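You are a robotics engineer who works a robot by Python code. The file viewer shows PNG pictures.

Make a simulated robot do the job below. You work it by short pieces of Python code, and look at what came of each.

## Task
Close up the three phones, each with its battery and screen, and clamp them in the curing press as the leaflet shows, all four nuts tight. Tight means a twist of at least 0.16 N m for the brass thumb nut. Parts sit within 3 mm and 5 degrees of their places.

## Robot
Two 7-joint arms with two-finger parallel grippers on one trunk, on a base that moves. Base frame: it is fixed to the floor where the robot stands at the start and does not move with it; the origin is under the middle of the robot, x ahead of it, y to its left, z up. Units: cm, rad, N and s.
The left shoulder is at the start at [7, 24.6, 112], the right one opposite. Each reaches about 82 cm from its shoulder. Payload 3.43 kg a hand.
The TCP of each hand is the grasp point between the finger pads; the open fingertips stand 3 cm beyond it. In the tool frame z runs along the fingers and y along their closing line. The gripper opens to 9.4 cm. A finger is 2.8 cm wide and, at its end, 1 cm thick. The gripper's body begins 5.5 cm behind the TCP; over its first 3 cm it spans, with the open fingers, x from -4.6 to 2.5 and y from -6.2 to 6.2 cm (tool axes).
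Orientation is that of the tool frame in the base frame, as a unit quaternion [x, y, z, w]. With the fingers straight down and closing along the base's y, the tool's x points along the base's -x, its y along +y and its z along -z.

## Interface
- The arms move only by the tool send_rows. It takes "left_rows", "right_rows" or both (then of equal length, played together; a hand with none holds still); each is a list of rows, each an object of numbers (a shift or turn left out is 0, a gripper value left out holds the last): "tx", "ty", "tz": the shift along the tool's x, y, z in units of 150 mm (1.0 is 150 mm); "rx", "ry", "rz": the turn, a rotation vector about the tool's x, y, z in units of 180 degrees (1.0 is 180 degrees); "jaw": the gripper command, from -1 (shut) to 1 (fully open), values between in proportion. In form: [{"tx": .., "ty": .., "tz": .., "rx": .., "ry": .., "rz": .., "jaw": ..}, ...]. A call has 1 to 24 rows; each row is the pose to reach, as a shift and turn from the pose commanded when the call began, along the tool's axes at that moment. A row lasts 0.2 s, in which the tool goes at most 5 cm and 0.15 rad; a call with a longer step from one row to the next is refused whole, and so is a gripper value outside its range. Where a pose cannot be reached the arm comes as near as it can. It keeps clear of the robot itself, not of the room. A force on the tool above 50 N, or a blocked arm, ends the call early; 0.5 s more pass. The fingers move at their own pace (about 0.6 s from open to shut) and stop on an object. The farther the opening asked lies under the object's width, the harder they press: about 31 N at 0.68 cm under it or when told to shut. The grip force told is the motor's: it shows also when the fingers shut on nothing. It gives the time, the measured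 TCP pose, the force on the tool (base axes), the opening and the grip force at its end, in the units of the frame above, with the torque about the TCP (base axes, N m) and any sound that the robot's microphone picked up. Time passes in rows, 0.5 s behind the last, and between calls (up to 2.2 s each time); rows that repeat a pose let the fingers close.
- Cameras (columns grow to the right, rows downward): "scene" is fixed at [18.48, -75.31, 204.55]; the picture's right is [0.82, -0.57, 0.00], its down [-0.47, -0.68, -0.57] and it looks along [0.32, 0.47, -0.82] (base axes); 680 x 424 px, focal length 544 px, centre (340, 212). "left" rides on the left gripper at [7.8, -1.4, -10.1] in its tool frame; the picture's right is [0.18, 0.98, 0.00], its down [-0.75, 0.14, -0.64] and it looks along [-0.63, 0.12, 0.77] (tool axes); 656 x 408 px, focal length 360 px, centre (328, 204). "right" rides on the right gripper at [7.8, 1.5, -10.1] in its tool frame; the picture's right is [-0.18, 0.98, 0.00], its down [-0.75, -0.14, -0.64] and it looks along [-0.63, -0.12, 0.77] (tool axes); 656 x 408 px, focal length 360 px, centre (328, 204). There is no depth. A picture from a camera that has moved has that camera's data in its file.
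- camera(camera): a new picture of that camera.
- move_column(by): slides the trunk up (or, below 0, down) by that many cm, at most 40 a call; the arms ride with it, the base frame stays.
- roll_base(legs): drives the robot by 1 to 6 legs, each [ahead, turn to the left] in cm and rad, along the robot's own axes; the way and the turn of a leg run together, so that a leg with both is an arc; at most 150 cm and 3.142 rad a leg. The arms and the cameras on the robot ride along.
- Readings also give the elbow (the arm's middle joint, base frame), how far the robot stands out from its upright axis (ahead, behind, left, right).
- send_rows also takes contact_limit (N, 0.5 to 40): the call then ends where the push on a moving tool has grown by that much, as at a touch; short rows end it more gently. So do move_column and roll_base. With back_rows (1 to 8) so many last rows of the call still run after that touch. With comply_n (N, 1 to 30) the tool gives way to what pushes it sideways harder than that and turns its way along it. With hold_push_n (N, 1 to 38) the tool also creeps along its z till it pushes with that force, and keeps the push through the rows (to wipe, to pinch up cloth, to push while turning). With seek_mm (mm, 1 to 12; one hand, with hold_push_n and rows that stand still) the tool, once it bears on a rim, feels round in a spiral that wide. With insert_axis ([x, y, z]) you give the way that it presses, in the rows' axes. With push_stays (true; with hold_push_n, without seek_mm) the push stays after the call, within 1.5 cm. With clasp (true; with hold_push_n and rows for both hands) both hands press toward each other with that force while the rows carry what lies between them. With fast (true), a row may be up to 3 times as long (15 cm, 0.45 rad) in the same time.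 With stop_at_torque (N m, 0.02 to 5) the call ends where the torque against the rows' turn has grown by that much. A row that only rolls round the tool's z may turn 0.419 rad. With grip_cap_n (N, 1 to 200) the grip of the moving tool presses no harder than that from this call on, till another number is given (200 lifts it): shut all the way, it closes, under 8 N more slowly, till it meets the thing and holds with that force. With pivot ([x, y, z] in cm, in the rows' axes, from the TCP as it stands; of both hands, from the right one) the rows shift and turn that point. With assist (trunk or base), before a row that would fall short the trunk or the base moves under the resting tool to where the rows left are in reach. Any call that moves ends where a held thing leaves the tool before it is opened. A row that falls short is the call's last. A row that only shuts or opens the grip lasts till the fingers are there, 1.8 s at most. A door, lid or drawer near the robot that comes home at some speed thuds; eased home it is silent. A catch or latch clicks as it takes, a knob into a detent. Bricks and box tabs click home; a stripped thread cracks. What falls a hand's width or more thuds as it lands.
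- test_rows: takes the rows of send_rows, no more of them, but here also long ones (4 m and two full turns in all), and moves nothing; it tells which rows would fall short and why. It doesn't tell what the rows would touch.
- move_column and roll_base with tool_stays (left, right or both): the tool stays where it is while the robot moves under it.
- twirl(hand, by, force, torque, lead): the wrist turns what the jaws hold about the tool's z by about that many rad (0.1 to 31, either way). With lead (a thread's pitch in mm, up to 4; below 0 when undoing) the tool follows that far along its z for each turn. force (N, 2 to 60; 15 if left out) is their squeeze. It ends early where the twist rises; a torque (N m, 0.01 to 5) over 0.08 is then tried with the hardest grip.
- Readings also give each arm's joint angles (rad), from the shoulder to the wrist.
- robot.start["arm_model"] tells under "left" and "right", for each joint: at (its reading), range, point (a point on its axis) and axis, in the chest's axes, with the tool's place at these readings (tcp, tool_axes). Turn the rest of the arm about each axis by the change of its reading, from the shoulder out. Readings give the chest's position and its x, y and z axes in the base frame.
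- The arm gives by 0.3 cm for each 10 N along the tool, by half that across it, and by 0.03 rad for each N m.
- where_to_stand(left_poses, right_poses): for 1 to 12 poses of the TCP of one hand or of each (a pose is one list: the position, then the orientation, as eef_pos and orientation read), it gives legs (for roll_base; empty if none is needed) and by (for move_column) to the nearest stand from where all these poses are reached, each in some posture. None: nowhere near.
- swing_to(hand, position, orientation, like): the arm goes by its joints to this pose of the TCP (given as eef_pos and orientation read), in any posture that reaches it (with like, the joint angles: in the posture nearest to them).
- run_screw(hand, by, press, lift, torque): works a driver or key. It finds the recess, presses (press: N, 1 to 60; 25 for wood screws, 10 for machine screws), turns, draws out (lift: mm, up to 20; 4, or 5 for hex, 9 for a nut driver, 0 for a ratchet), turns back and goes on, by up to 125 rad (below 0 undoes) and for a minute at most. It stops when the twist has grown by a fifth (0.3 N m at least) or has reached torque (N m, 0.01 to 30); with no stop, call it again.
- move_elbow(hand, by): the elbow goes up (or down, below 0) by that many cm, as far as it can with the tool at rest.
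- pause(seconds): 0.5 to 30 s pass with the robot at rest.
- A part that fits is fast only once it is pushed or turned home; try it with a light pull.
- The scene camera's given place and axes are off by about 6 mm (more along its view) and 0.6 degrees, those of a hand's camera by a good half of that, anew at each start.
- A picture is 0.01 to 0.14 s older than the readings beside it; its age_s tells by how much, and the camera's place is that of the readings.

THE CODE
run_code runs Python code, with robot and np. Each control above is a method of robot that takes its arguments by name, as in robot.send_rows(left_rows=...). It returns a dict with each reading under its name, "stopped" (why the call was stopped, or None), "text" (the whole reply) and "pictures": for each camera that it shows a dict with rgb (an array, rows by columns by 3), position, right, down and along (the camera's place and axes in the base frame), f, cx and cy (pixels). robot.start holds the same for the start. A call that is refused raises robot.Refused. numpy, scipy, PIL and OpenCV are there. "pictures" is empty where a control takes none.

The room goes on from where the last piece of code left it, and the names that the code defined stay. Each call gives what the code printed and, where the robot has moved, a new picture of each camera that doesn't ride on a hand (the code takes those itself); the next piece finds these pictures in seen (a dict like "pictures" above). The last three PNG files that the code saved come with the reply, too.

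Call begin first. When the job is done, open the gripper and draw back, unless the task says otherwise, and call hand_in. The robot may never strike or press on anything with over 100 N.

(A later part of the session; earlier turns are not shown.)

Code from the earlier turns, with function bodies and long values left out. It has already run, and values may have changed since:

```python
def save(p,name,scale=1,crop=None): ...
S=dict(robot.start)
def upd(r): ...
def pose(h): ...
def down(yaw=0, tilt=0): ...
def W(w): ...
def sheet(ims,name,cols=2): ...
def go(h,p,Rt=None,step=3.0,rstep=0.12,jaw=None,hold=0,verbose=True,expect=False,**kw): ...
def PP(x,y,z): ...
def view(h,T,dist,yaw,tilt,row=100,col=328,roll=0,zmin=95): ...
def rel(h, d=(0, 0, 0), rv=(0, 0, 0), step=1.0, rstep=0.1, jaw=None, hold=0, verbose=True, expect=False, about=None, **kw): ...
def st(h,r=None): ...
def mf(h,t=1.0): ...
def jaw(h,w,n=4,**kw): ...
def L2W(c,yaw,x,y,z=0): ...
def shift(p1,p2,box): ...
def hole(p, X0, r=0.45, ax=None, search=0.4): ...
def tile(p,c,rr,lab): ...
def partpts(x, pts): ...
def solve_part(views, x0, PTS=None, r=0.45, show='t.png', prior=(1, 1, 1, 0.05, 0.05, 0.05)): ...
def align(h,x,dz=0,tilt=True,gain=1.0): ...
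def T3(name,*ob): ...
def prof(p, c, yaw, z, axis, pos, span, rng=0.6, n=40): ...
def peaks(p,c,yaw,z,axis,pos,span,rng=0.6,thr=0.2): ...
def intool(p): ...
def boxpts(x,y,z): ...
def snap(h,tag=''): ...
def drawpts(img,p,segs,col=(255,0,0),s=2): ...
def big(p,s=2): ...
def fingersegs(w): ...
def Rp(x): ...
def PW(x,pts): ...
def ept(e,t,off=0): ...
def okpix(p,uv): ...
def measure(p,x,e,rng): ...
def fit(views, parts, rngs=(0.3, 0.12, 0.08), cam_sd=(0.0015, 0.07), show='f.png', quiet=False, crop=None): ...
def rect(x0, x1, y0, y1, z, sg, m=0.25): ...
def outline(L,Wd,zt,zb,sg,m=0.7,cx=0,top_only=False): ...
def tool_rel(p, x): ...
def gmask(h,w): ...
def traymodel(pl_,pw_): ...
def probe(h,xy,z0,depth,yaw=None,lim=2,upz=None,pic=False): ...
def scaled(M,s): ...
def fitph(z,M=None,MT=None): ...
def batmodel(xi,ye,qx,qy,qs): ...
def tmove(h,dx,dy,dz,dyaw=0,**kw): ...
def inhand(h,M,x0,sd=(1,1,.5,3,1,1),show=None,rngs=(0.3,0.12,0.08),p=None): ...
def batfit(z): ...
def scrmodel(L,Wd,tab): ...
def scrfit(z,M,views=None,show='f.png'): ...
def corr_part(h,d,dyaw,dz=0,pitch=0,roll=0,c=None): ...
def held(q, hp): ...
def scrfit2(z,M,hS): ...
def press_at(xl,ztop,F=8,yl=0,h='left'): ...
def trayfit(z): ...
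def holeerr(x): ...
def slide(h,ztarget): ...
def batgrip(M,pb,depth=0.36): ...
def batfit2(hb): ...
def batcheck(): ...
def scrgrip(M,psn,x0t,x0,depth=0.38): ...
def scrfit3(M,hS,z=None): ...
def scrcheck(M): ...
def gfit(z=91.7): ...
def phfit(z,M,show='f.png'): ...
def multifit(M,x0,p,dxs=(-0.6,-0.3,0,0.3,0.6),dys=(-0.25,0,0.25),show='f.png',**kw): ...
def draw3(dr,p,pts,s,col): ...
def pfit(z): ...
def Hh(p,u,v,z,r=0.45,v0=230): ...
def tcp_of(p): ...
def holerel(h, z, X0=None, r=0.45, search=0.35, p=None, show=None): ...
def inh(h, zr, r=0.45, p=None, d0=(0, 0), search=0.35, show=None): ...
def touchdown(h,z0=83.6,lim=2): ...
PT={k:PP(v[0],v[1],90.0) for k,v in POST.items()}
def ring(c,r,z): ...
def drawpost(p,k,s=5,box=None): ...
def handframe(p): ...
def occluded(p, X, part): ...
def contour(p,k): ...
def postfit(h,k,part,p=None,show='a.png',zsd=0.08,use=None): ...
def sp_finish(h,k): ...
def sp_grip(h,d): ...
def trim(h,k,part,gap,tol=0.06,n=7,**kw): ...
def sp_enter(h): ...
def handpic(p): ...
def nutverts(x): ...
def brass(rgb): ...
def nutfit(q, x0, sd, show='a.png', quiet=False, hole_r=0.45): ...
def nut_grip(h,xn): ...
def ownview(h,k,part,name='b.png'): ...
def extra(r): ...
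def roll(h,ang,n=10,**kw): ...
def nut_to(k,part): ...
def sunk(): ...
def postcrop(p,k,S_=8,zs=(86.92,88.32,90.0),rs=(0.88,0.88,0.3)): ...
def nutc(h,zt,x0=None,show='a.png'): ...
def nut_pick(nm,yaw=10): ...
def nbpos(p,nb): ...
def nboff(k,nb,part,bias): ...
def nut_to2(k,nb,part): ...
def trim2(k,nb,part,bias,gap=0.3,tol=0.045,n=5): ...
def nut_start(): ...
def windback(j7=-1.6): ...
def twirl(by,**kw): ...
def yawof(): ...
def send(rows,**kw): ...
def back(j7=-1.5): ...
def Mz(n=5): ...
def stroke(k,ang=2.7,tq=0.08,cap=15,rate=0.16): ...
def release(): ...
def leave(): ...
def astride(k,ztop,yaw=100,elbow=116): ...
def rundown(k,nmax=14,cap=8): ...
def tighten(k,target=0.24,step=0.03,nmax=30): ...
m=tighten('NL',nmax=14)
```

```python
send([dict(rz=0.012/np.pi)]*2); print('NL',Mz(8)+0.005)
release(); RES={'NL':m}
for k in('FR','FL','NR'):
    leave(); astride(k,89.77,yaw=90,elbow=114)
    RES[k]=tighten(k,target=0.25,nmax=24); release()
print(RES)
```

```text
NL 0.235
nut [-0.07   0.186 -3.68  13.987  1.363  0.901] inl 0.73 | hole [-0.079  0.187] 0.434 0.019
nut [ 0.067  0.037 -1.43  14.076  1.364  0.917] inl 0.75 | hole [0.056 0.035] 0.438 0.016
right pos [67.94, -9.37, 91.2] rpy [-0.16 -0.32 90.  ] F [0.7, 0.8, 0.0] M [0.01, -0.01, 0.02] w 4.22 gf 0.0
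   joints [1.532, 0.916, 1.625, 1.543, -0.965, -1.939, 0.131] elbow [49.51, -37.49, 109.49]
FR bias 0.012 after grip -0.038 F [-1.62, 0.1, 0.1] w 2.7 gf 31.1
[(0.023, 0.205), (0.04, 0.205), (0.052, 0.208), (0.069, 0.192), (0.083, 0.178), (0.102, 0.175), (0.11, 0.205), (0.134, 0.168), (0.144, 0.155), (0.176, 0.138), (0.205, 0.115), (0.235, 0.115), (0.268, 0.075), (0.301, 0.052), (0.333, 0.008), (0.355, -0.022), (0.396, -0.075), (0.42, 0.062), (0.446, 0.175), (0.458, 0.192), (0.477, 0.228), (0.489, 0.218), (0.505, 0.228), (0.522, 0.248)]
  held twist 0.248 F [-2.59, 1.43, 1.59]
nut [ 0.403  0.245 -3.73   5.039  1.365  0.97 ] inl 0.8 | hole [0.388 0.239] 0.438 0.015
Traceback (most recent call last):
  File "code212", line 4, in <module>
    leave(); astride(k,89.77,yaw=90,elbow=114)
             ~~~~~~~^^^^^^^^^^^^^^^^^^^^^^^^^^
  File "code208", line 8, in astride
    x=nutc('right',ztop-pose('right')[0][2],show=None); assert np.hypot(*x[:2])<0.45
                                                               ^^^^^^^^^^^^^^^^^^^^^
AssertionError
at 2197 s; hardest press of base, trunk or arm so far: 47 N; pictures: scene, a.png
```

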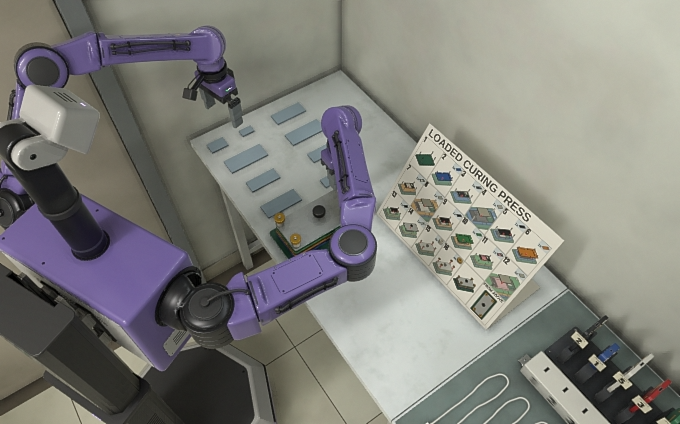

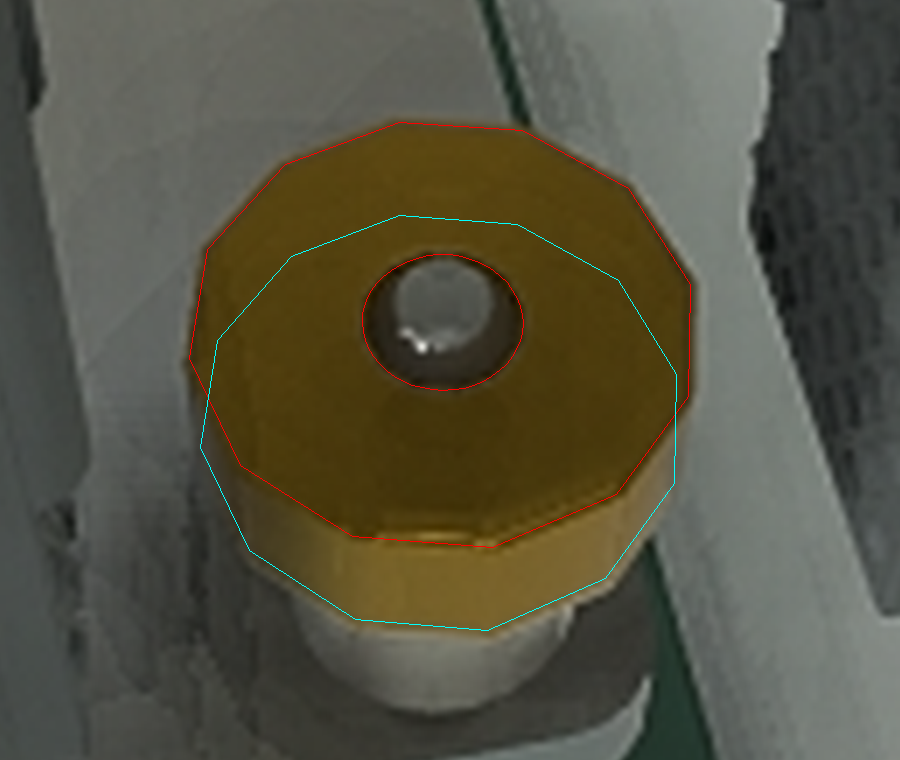

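```python
st('right'); print(S['right_joint angles'],S['right_elbow'])
def astride(k,ztop,yaw=100,elbow=116,skip=False):
    if not skip:
        go('right',[PT[k][0],PT[k][1],96],down(yaw),step=2,jaw=W(4.2),verbose=False)
        if S['right_elbow'][2]>elbow+3:
            r=upd(robot.move_elbow(hand='right',by=float(elbow-S['right_elbow'][2])))
        go('right',[PT[k][0],PT[k][1],ztop+3.6],down(yaw),step=1,hold=2,verbose=False)
    x=nutc('right',ztop-pose('right')[0][2],show=None); assert np.hypot(*x[:2])<0.7
    tmove('right',x[0]*0.75,x[1]*0.8,0,x[3],hold=2,verbose=False)
    x=nutc('right',ztop-pose('right')[0][2],show=None); assert np.hypot(*x[:2])<0.3
    tmove('right',x[0]*0.4,x[1]*0.4,-2.25,step=0.25,contact_limit=3,hold=2,verbose=False)
    for i in range(3):
        x=nutc('right',ztop-pose('right')[0][2])
        if abs(x[0])<0.1 and abs(x[1])<0.07: break
        tmove('right',x[0]*0.5*(abs(x[0])>0.07),x[1]*0.5*(abs(x[1])>0.05),0,hold=2,verbose=False)
    st('right'); print('   joints',S['right_joint angles'],'elbow',S['right_elbow']); return (x[3]+np.degrees(yawof()))%30
def phiw(ztop=89.77):
    x=nutc('right',ztop-pose('right')[0][2]); return (x[3]+np.degrees(yawof()))%30
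for k in('FL','NR'):
    if k!='FL': leave()
    ph0=astride(k,89.77,yaw=90,elbow=114,skip=(k=='FL'))
    RES[k]=tighten(k,target=0.24,nmax=8); release(); print('nut angle before/after',round(ph0,1),round(phiw(),1))
print(RES)
```

```text
right pos [68.16, -2.02, 93.5] rpy [ 0.  0. 90.] F [0.5, -0.2, 0.1] M [0.01, 0.01, 0.02] w 4.19 gf 0.0
[1.592, 0.684, 1.606, 1.363, -0.915, -1.979, 0.204] [50.79, -30.89, 110.66]
nut [ 0.404  0.244 -3.73   4.903  1.365  0.971] inl 0.82 | hole [0.389 0.24 ] 0.437 0.016
nut [-0.001  0.106 -3.71   0.414  1.365  0.93 ] inl 0.79 | hole [-0.004  0.097] 0.437 0.019
nut [-0.093  0.032 -1.35   0.266  1.351  0.949] inl 0.79 | hole [-0.098  0.028] 0.431 0.019
right pos [67.98, -1.62, 91.12] rpy [-0.25 -0.07 94.94] F [-0.7, -0.3, 0.6] M [-0.02, -0.02, 0.0] w 4.19 gf 0.0
   joints [1.545, 0.681, 1.621, 1.37, -0.965, -1.948, 0.112] elbow [51.05, -30.78, 109.17]
FL bias 0.013 after grip 0.017 F [-0.27, 0.07, 0.7] w 2.67 gf 30.5
[(0.023, 0.18), (0.033, 0.19), (0.052, 0.22), (0.064, 0.18), (0.083, 0.147), (0.117, 0.163), (0.126, 0.167), (0.14, 0.16)]
  held twist 0.160 F [-1.82, 0.01, -0.31]
nut [-0.136  0.046 -1.41   4.703  1.353  0.958] inl 0.77 | hole [-0.142  0.045] 0.434 0.018
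nut angle before/after 5.2 1.1
nut [  0.09   -0.07   -3.56  -10.233   1.368   0.916] inl 0.69 | hole [ 0.086 -0.06 ] 0.486 0.033
nut [-0.012  0.063 -3.7    0.449  1.373  0.949] inl 0.83 | hole [-0.031  0.038] 0.468 0.023
nut [-0.05  -0.076 -1.41  -0.319  1.363  0.939] inl 0.79 | hole [-0.043 -0.085] 0.439 0.023
nut [-0.049 -0.067 -1.39  -0.485  1.362  0.94 ] inl 0.79 | hole [-0.048 -0.072] 0.442 0.02
right pos [48.97, -9.37, 91.16] rpy [-0.13 -0.34 79.77] F [0.6, -0.3, 0.3] M [-0.01, 0.01, -0.03] w 4.19 gf 0.1
   joints [1.656, 1.131, 1.489, 2.271, -0.956, -1.868, 0.785] elbow [46.29, -42.99, 110.88]
NR bias -0.005 after grip -0.005 F [2.33, -0.79, 0.8] w 2.7 gf 31.4
[(0.021, 0.115), (0.053, 0.158), (0.07, 0.115), (0.098, 0.198), (0.11, 0.215), (0.128, 0.208), (0.14, 0.225), (0.155, 0.232)]
  held twist 0.232 F [3.35, 0.9, 0.65]
nut [ 0.02  -0.029 -1.41   0.546  1.371  0.948] inl 0.81 | hole [ 0.014 -0.03 ] 0.433 0.05
nut angle before/after 19.3 10.9
{'NL': 0.23666666666666666, 'FR': 0.24833333333333335, 'FL': 0.16, 'NR': 0.23166666666666666}
at 2261 s; hardest press of base, trunk or arm so far: 47 N; pictures: scene, a.png
```

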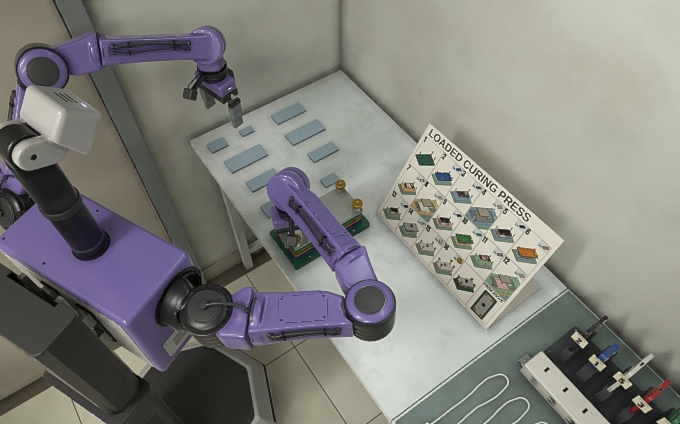

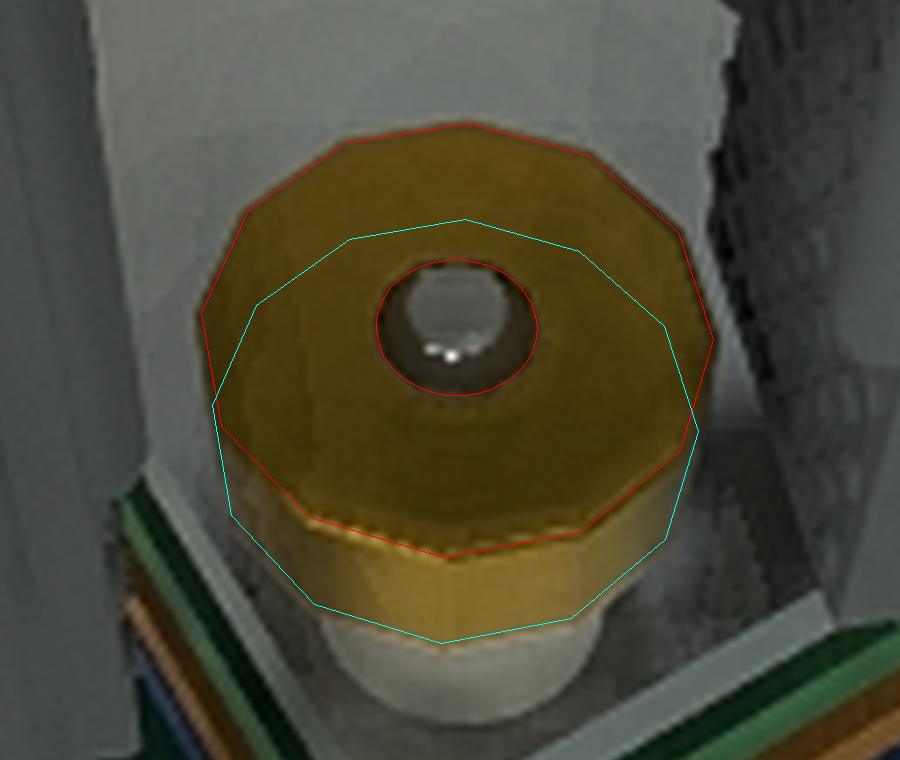

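```python
def check(k,first=0.05,n=3):
    ph0=astride(k,89.77,yaw=90,elbow=114)
    b=Mz(6); send([dict(jaw=-1)]*6,grip_cap_n=200); y0=yawof(); log=[]
    for i in range(n):
        s=first if i==0 else 0.015
        send([dict(rz=s/np.pi)]); m0=S['right_moment'][2]-b; m=Mz(5)-b; log.append((round(float(y0-yawof()),3),round(m0,2),round(m,3)))
        if m>0.245: break
    release(); ph1=phiw(); print('==',k,log,'nut angle',round(ph0,1),'->',round(ph1,1)); return log
import contextlib,io
for k in('FL','FR','NL'):
    leave()
    buf=io.StringIO()
    try:
        with contextlib.redirect_stdout(buf): check(k)
    finally: print('\n'.join(l for l in buf.getvalue().split('\n') if not l.startswith('nut [')))
```

```text
right pos [67.74, -1.83, 91.02] rpy [ 0.08 -0.08 91.62] F [-0.6, 0.0, -0.1] M [0.01, 0.02, -0.01] w 4.22 gf 0.1
   joints [1.58, 0.684, 1.56, 1.372, -0.951, -1.902, 0.147] elbow [50.82, -30.8, 110.13]
== FL [(0.042, 0.19, 0.208), (0.057, 0.2, 0.208), (0.076, 0.23, 0.184)] nut angle 1.6 -> 0.3

right pos [67.94, -9.37, 91.22] rpy [-0.09 -0.08 96.81] F [0.3, 0.7, 0.5] M [0.03, -0.01, 0.01] w 4.2 gf 0.1
   joints [1.58, 0.913, 1.566, 1.541, -0.951, -1.911, -0.002] elbow [49.26, -37.56, 110.21]
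== FR [(0.042, 0.32, 0.282)] nut angle 7.5 -> 4.8

right pos [48.93, -1.96, 91.1] rpy [ 0.24  0.41 89.19] F [0.6, 0.6, -0.2] M [0.03, 0.0, -0.02] w 4.18 gf 0.0
   joints [1.691, 0.836, 1.449, 2.08, -0.935, -1.826, 0.698] elbow [49.99, -35.31, 112.15]
== NL [(0.045, 0.23, 0.281)] nut angle 28.8 -> 26.6
at 2326 s; hardest press of base, trunk or arm so far: 47 N; pictures: scene, a.png
```

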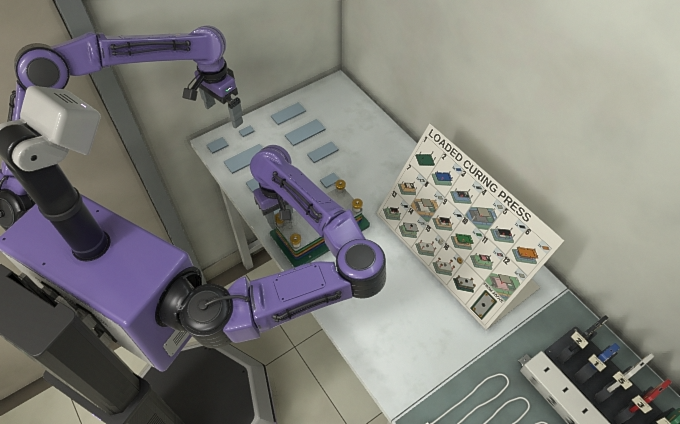

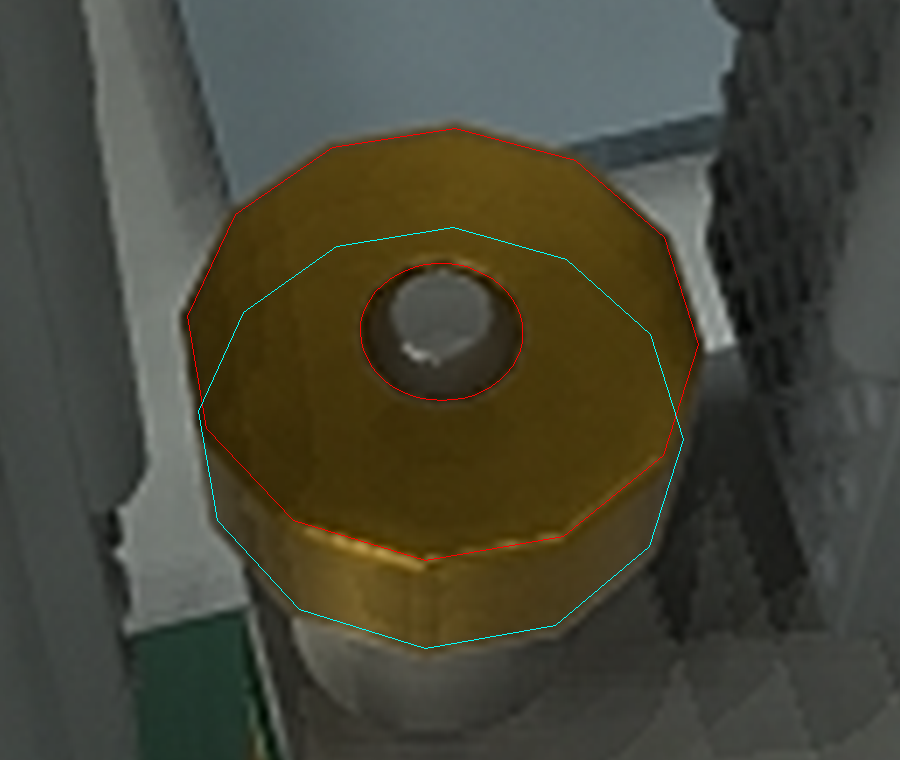

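```python
for k,f in(('NR',0.045),('FL',0.07)):
    leave()
    buf=io.StringIO()
    try:
        with contextlib.redirect_stdout(buf): check(k,first=f,n=2)
    finally: print('\n'.join(l for l in buf.getvalue().split('\n') if not l.startswith('nut [')))
```

```text
right pos [49.13, -9.53, 91.24] rpy [  0.03   0.32 101.12] F [0.7, 0.4, -0.3] M [0.0, 0.0, 0.01] w 4.21 gf 0.0
   joints [1.703, 1.122, 1.45, 2.262, -0.935, -1.864, 0.408] elbow [46.59, -42.76, 111.41]
== NR [(0.047, -0.05, -0.096), (0.057, -0.07, -0.054)] nut angle 11.0 -> 10.6

right pos [67.76, -1.89, 91.08] rpy [-0.08  0.08 91.62] F [0.7, 0.9, -0.2] M [0.01, 0.01, 0.0] w 4.25 gf 0.0
   joints [1.602, 0.681, 1.539, 1.37, -0.932, -1.906, 0.148] elbow [50.78, -30.98, 109.82]
== FL [(0.068, 0.22, 0.221), (0.081, 0.2, 0.167)] nut angle 1.1 -> 29.7
at 2371 s; hardest press of base, trunk or arm so far: 47 N; pictures: scene, a.png
```

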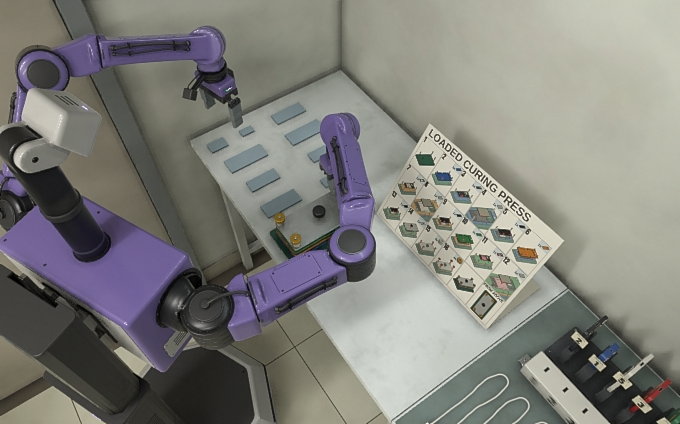

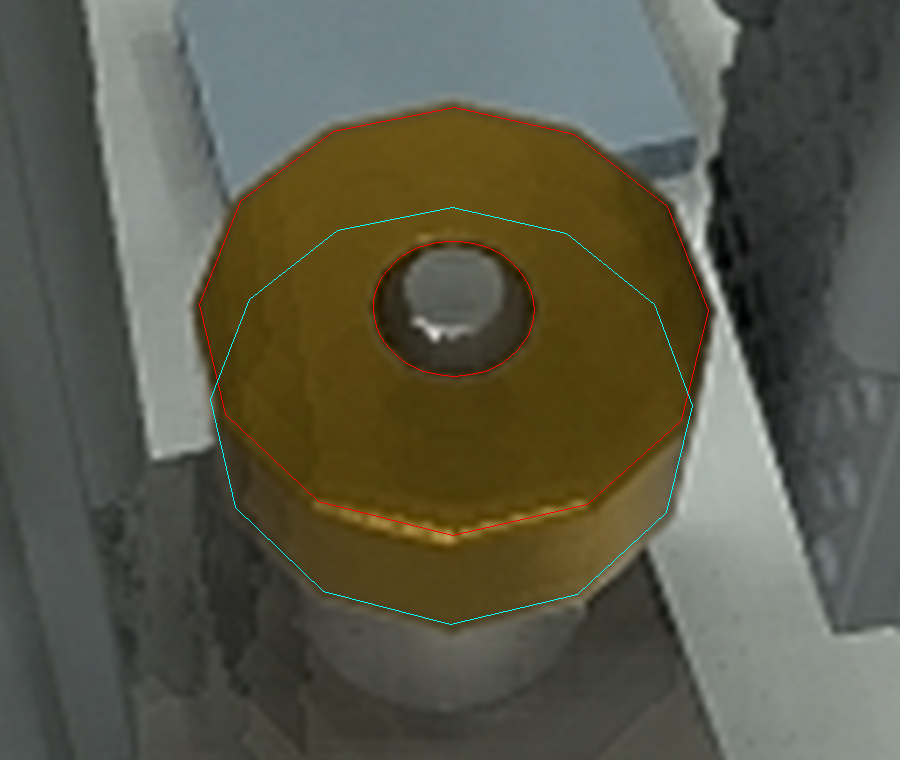

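```python
ph0=phiw()
m=tighten('FL',target=0.26,nmax=30); release(); print('FL angle',round(ph0,1),'->',round(phiw(),1))
leave()
buf=io.StringIO()
with contextlib.redirect_stdout(buf): ph0=astride('NR',89.77,yaw=95,elbow=114)
m2=tighten('NR',target=0.26,nmax=30); release(); print('NR angle',round(ph0,1),'->',round(phiw(),1))
```

```text
nut [ 0.141 -0.042 -1.33   3.201  1.359  0.977] inl 0.79 | hole [ 0.116 -0.042] 0.443 0.02
FL bias -0.007 after grip 0.003 F [1.88, -1.15, 0.5] w 2.69 gf 31.3
[(0.021, 0.17), (0.054, 0.133), (0.079, 0.15), (0.112, 0.09), (0.143, 0.077), (0.174, 0.063), (0.204, 0.013), (0.243, -0.18), (0.272, -0.11), (0.296, 0.113), (0.315, 0.22), (0.332, 0.233), (0.348, 0.237), (0.363, 0.277)]
  held twist 0.258 F [2.88, -0.64, 1.81]
nut [-0.043 -0.056 -1.24  -6.903  1.361  0.947] inl 0.75 | hole [-0.045 -0.058] 0.434 0.033
FL angle 29.6 -> 28.3
NR bias -0.025 after grip -0.052 F [2.47, -1.38, 0.86] w 2.57 gf 31.3
[(0.031, -0.048), (0.062, -0.055), (0.085, 0.125), (0.106, 0.218), (0.129, 0.242), (0.137, 0.272), (0.159, 0.272)]
  held twist 0.262 F [-0.63, -0.19, 0.37]
nut [ 0.045  0.039 -1.46   6.491  1.373  0.923] inl 0.7 | hole [0.05  0.028] 0.45 0.026
NR angle 11.5 -> 7.8
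at 2451 s; hardest press of base, trunk or arm so far: 47 N; pictures: scene, a.png
```

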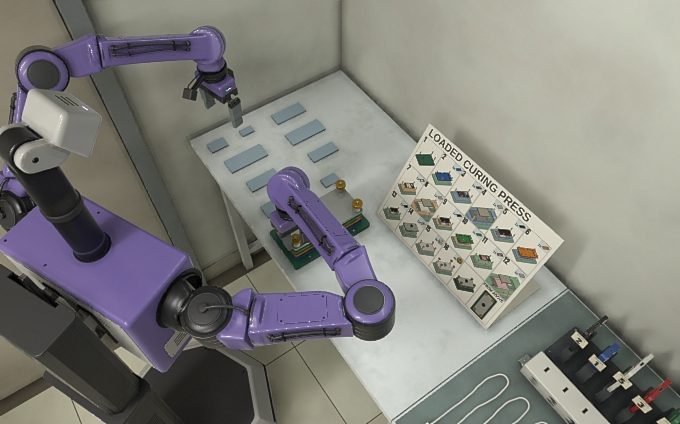

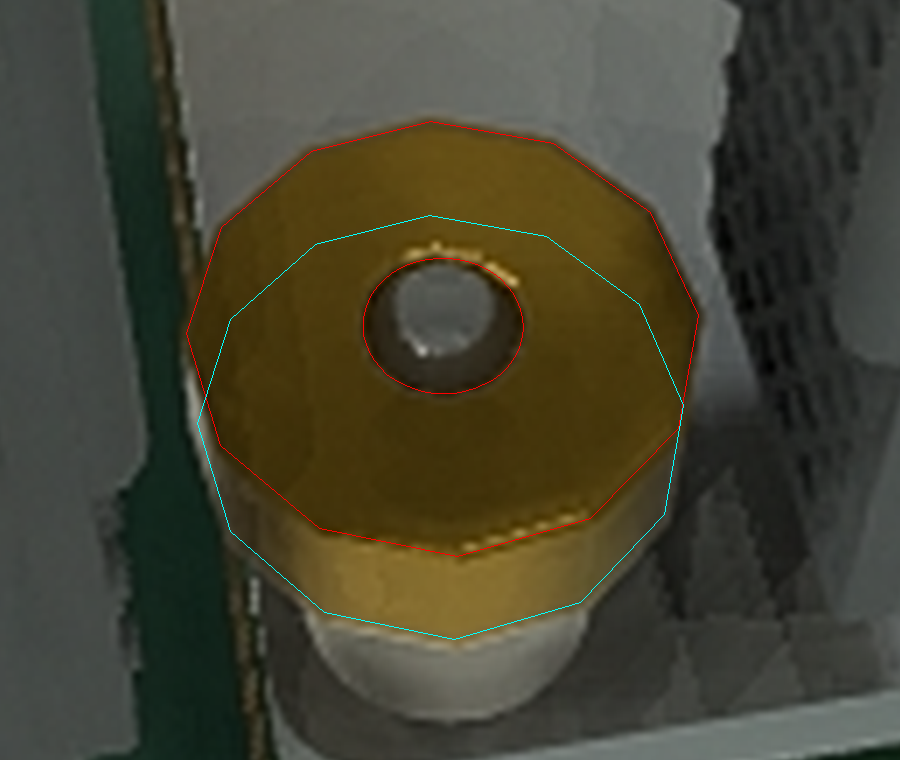

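```python
r=leave()
print(r if not isinstance(r,dict) else r.get('text'))
r=robot.pause(seconds=0.5)
print(r['text'])
```

```text
None
time_s: 2454.2
left_eef_pos: [50.05, 24.89, 105.86]
left_orientation: [-0.13, 0.991, 0.002, 0.002]
left_wrist_force: [0.2, 0.0, 0.0]
left_mean force: [-0.02, -0.17, -0.03]
left_moment: [-0.01, -0.01, 0.04]
left_gripper_width: 9.38
left_gripper_force: 0.0
left_joint angles: [2.501, 0.152, 0.618, 1.388, -0.03, -1.548, 0.862]
left_elbow: [17.04, 28.14, 131.43]
right_eef_pos: [49.27, -9.51, 96.17]
right_orientation: [0.715, -0.699, 0.001, 0.001]
right_wrist_force: [0.0, 0.2, 0.1]
right_mean force: [0.12, 0.33, 0.31]
right_moment: [0.02, 0.02, 0.02]
right_gripper_width: 3.71
right_gripper_force: 0.0
right_joint angles: [1.831, 1.119, 1.484, 2.244, -0.74, -1.979, 0.625]
right_elbow: [46.15, -43.02, 113.26]
trunk travel left (down, up): [-67.5, 16.5]
robot x, y, heading: [5.5, -7.7, 0.443]
stands out: [60.3, 27.2, 34.6, 55.9]
chest position: [5.23, -7.65, 109.6]
chest axes: [[0.9025, 0.4306, -0.0001], [-0.4306, 0.9025, 0.0001], [0.0001, 0.0, 1.0]]
hardest press of base, trunk or arm so far: 47 N
stops so far: 4, the hardest at 57 N
at 2454 s; hardest press of base, trunk or arm so far: 47 N; pictures: scene
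```

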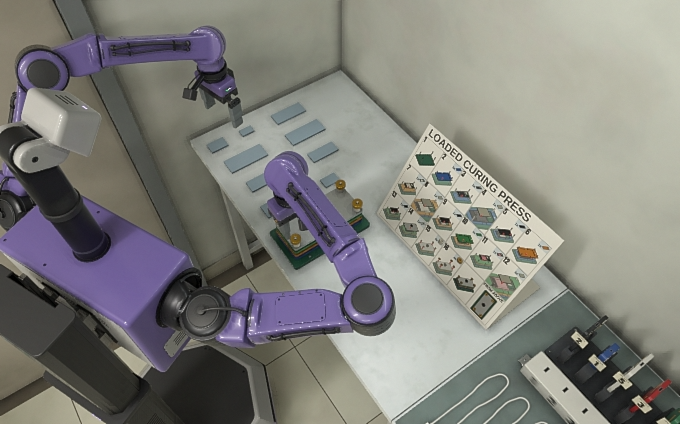

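```python
go('right',[50,-10,100],down(90),step=2,jaw=1)
v1=view('right',[58.5,-5.7,88.5],33,90,-42,row=115,zmin=92)
save(big(v1),'a.png')
sheet([postcrop(v1,k) for k in('NL','FL','NR','FR')],'b.png',2)
st('right')
```

```text
right pos [50.04, -9.96, 100.27] rpy [-0.08  0.08 89.92] F [0.1, 0.0, -0.3] M [0.01, -0.01, 0.0] w 9.41 gf 0.0
right pos [57.12, -23.29, 98.49] rpy [  0.31 -42.17  89.88] F [0.2, 0.2, 0.0] M [0.01, -0.01, 0.03] w 9.41 gf 0.0
at 2458 s; hardest press of base, trunk or arm so far: 47 N; pictures: scene, a.png, b.png
```

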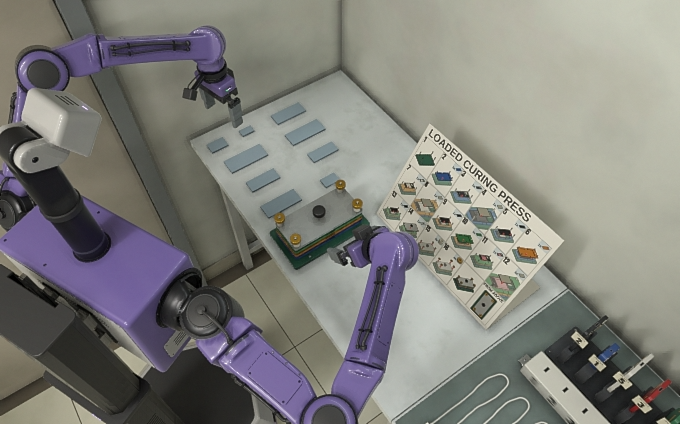

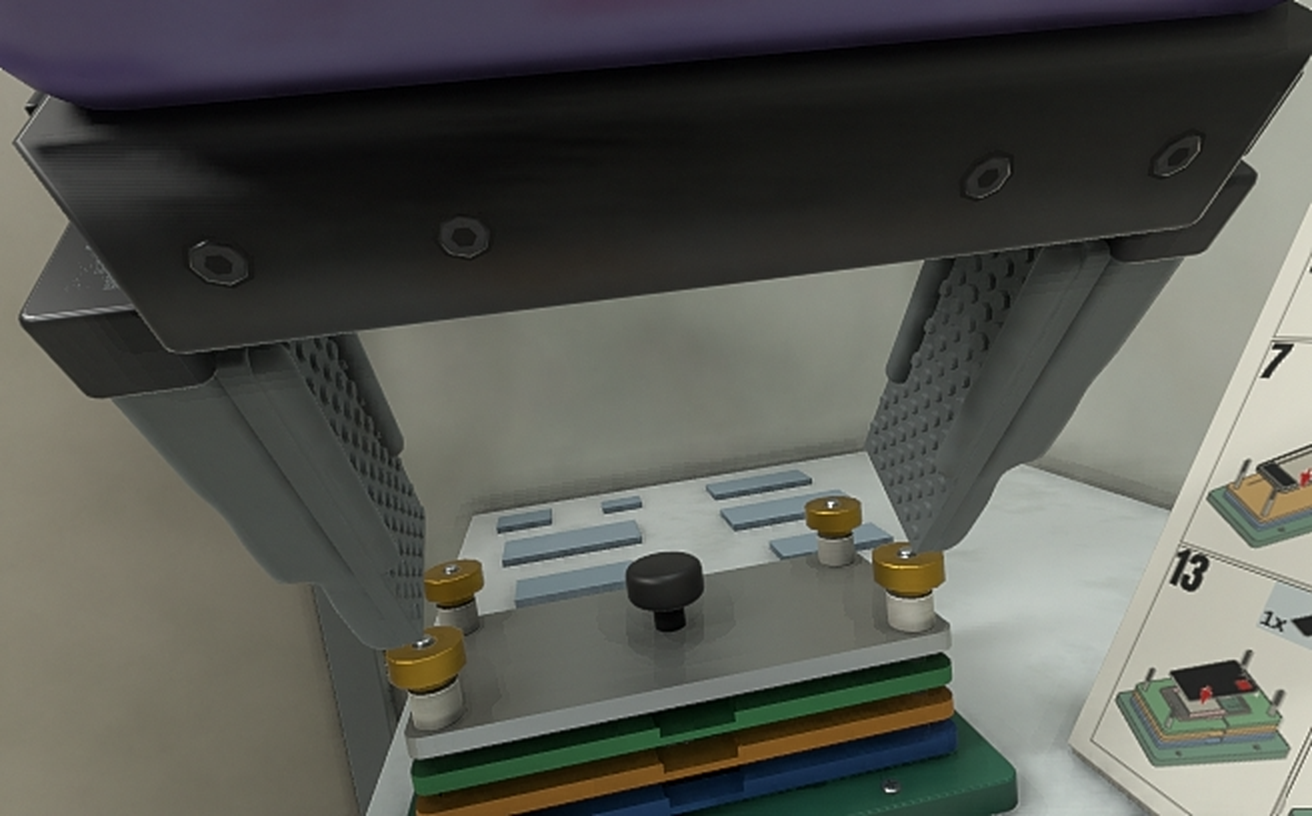

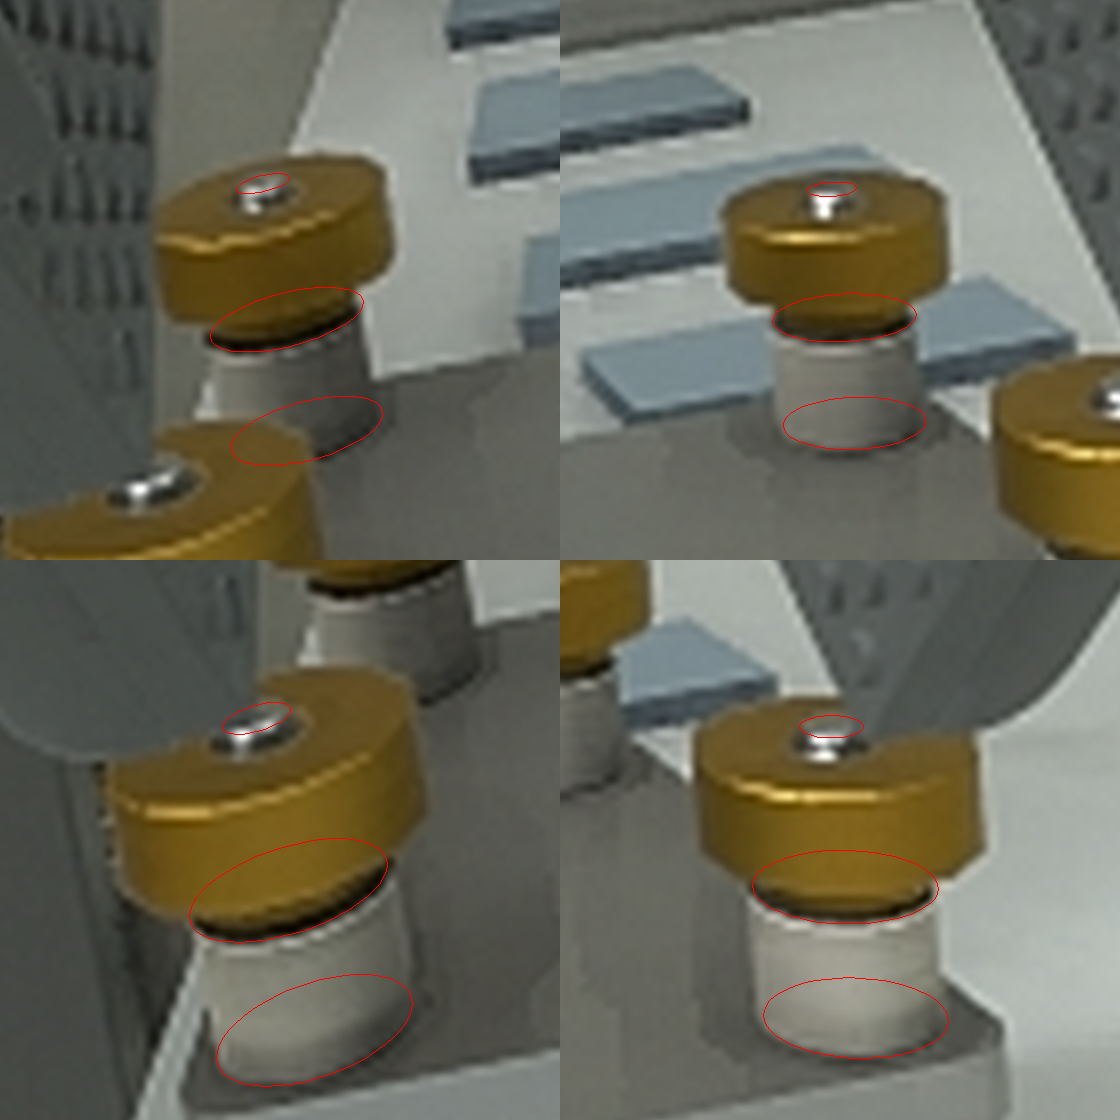

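```python
go('right',[54,-28,104],down(80,-15),step=2,jaw=1)
go('right',[50,-32,105],down(30),step=2,jaw=1)
r=robot.pause(seconds=1.0)
print(r['text'])
sc=robot.camera(camera='scene')['pictures']['scene']
from PIL import Image
im=Image.fromarray(np.asarray(sc['rgb']).astype('uint8')).crop((180,60,580,340)).resize((1400,980),Image.LANCZOS); im.save('a.png')
```

```text
right pos [54.1, -28.16, 104.05] rpy [ -0.49 -14.89  80.  ] F [-1.0, 0.7, 0.9] M [-0.04, 0.04, -0.01] w 9.41 gf 0.1
right pos [50.12, -32.09, 105.04] rpy [ 0.2   0.3  30.02] F [0.7, -0.1, 0.2] M [0.03, 0.02, 0.01] w 9.41 gf 0.0
time_s: 2462.2
left_eef_pos: [50.05, 24.88, 105.86]
left_orientation: [-0.13, 0.991, 0.002, 0.002]
left_wrist_force: [-0.2, -0.7, 0.7]
left_mean force: [0.03, -0.29, 0.17]
left_moment: [-0.01, -0.02, -0.02]
left_gripper_width: 9.38
left_gripper_force: 0.1
left_joint angles: [2.499, 0.152, 0.618, 1.393, -0.037, -1.538, 0.859]
left_elbow: [17.16, 28.27, 131.63]
right_eef_pos: [50.14, -32.06, 105.05]
right_orientation: [-0.26, 0.966, 0.002, -0.003]
right_wrist_force: [0.0, 0.5, -0.7]
right_mean force: [-0.12, -0.04, 0.1]
right_moment: [0.01, 0.0, 0.02]
right_gripper_width: 9.41
right_gripper_force: 0.0
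right_joint angles: [1.459, 1.876, 2.152, 2.272, -0.265, -2.457, 1.34]
right_elbow: [28.72, -55.08, 112.34]
trunk travel left (down, up): [-67.5, 16.5]
robot x, y, heading: [5.5, -7.7, 0.443]
stands out: [60.3, 27.2, 34.6, 60.0]
chest position: [5.15, -7.6, 109.8]
chest axes: [[0.9025, 0.4306, -0.0001], [-0.4306, 0.9025, 0.0002], [0.0001, -0.0001, 1.0]]
hardest press of base, trunk or arm so far: 47 N
stops so far: 4, the hardest at 57 N
at 2462 s; hardest press of base, trunk or arm so far: 47 N; pictures: scene, a.png
```

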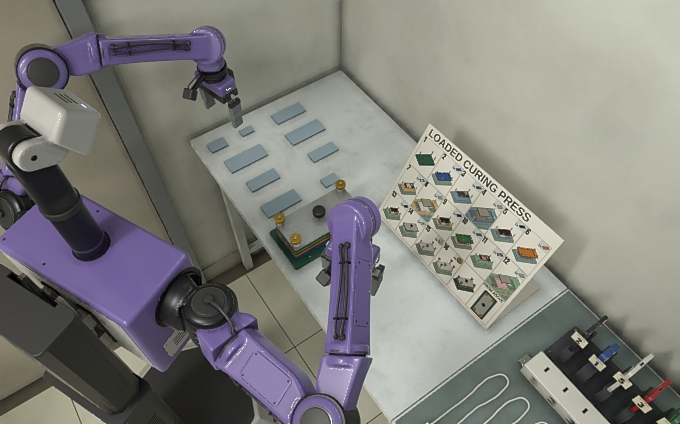

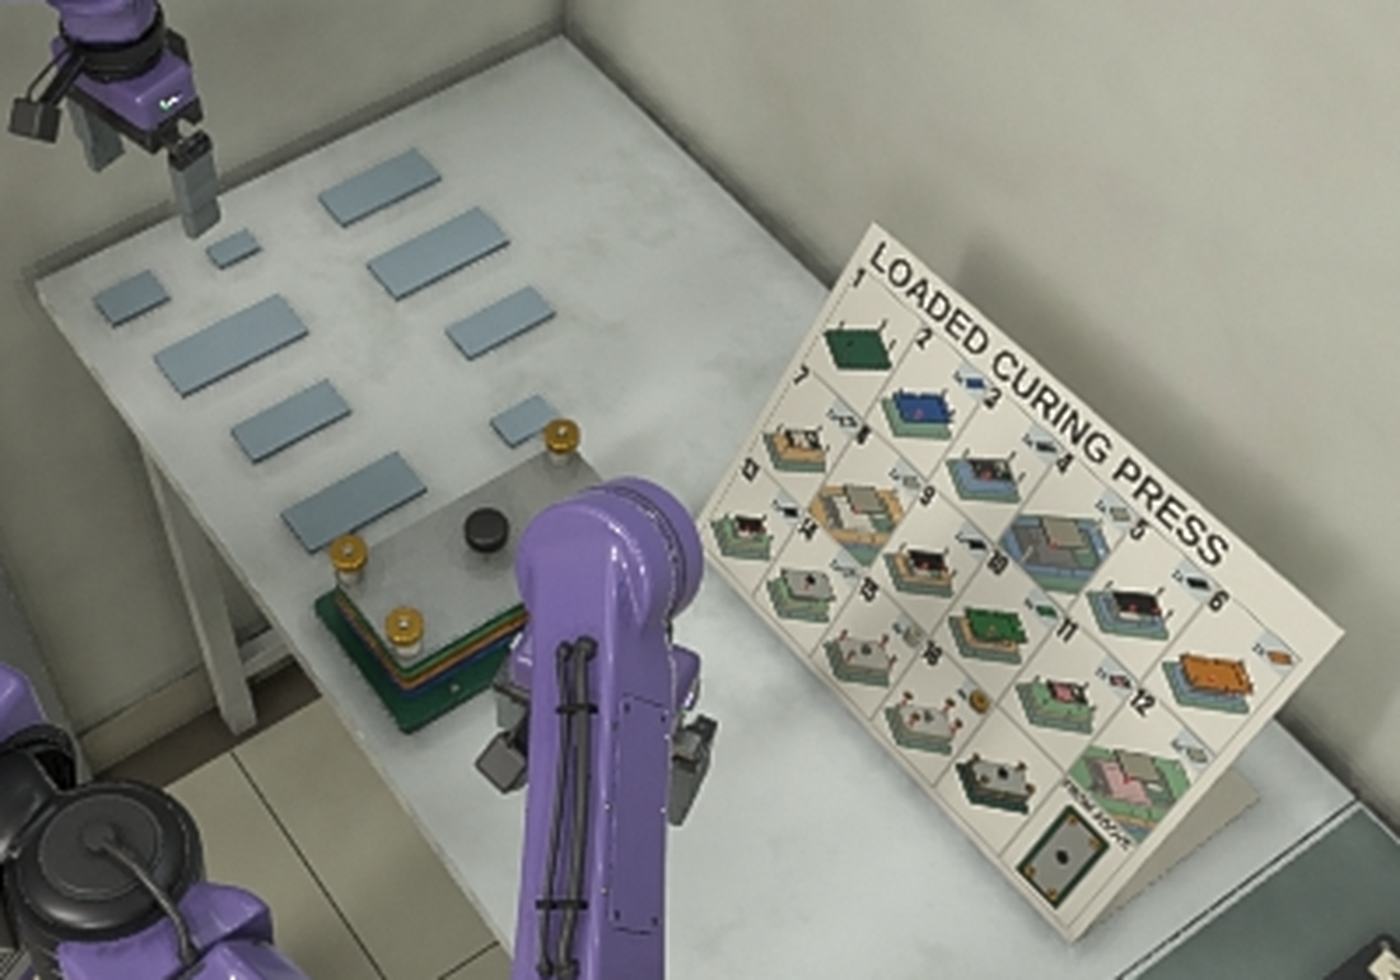

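Request:
hand_in()

```text
Handed in.
```

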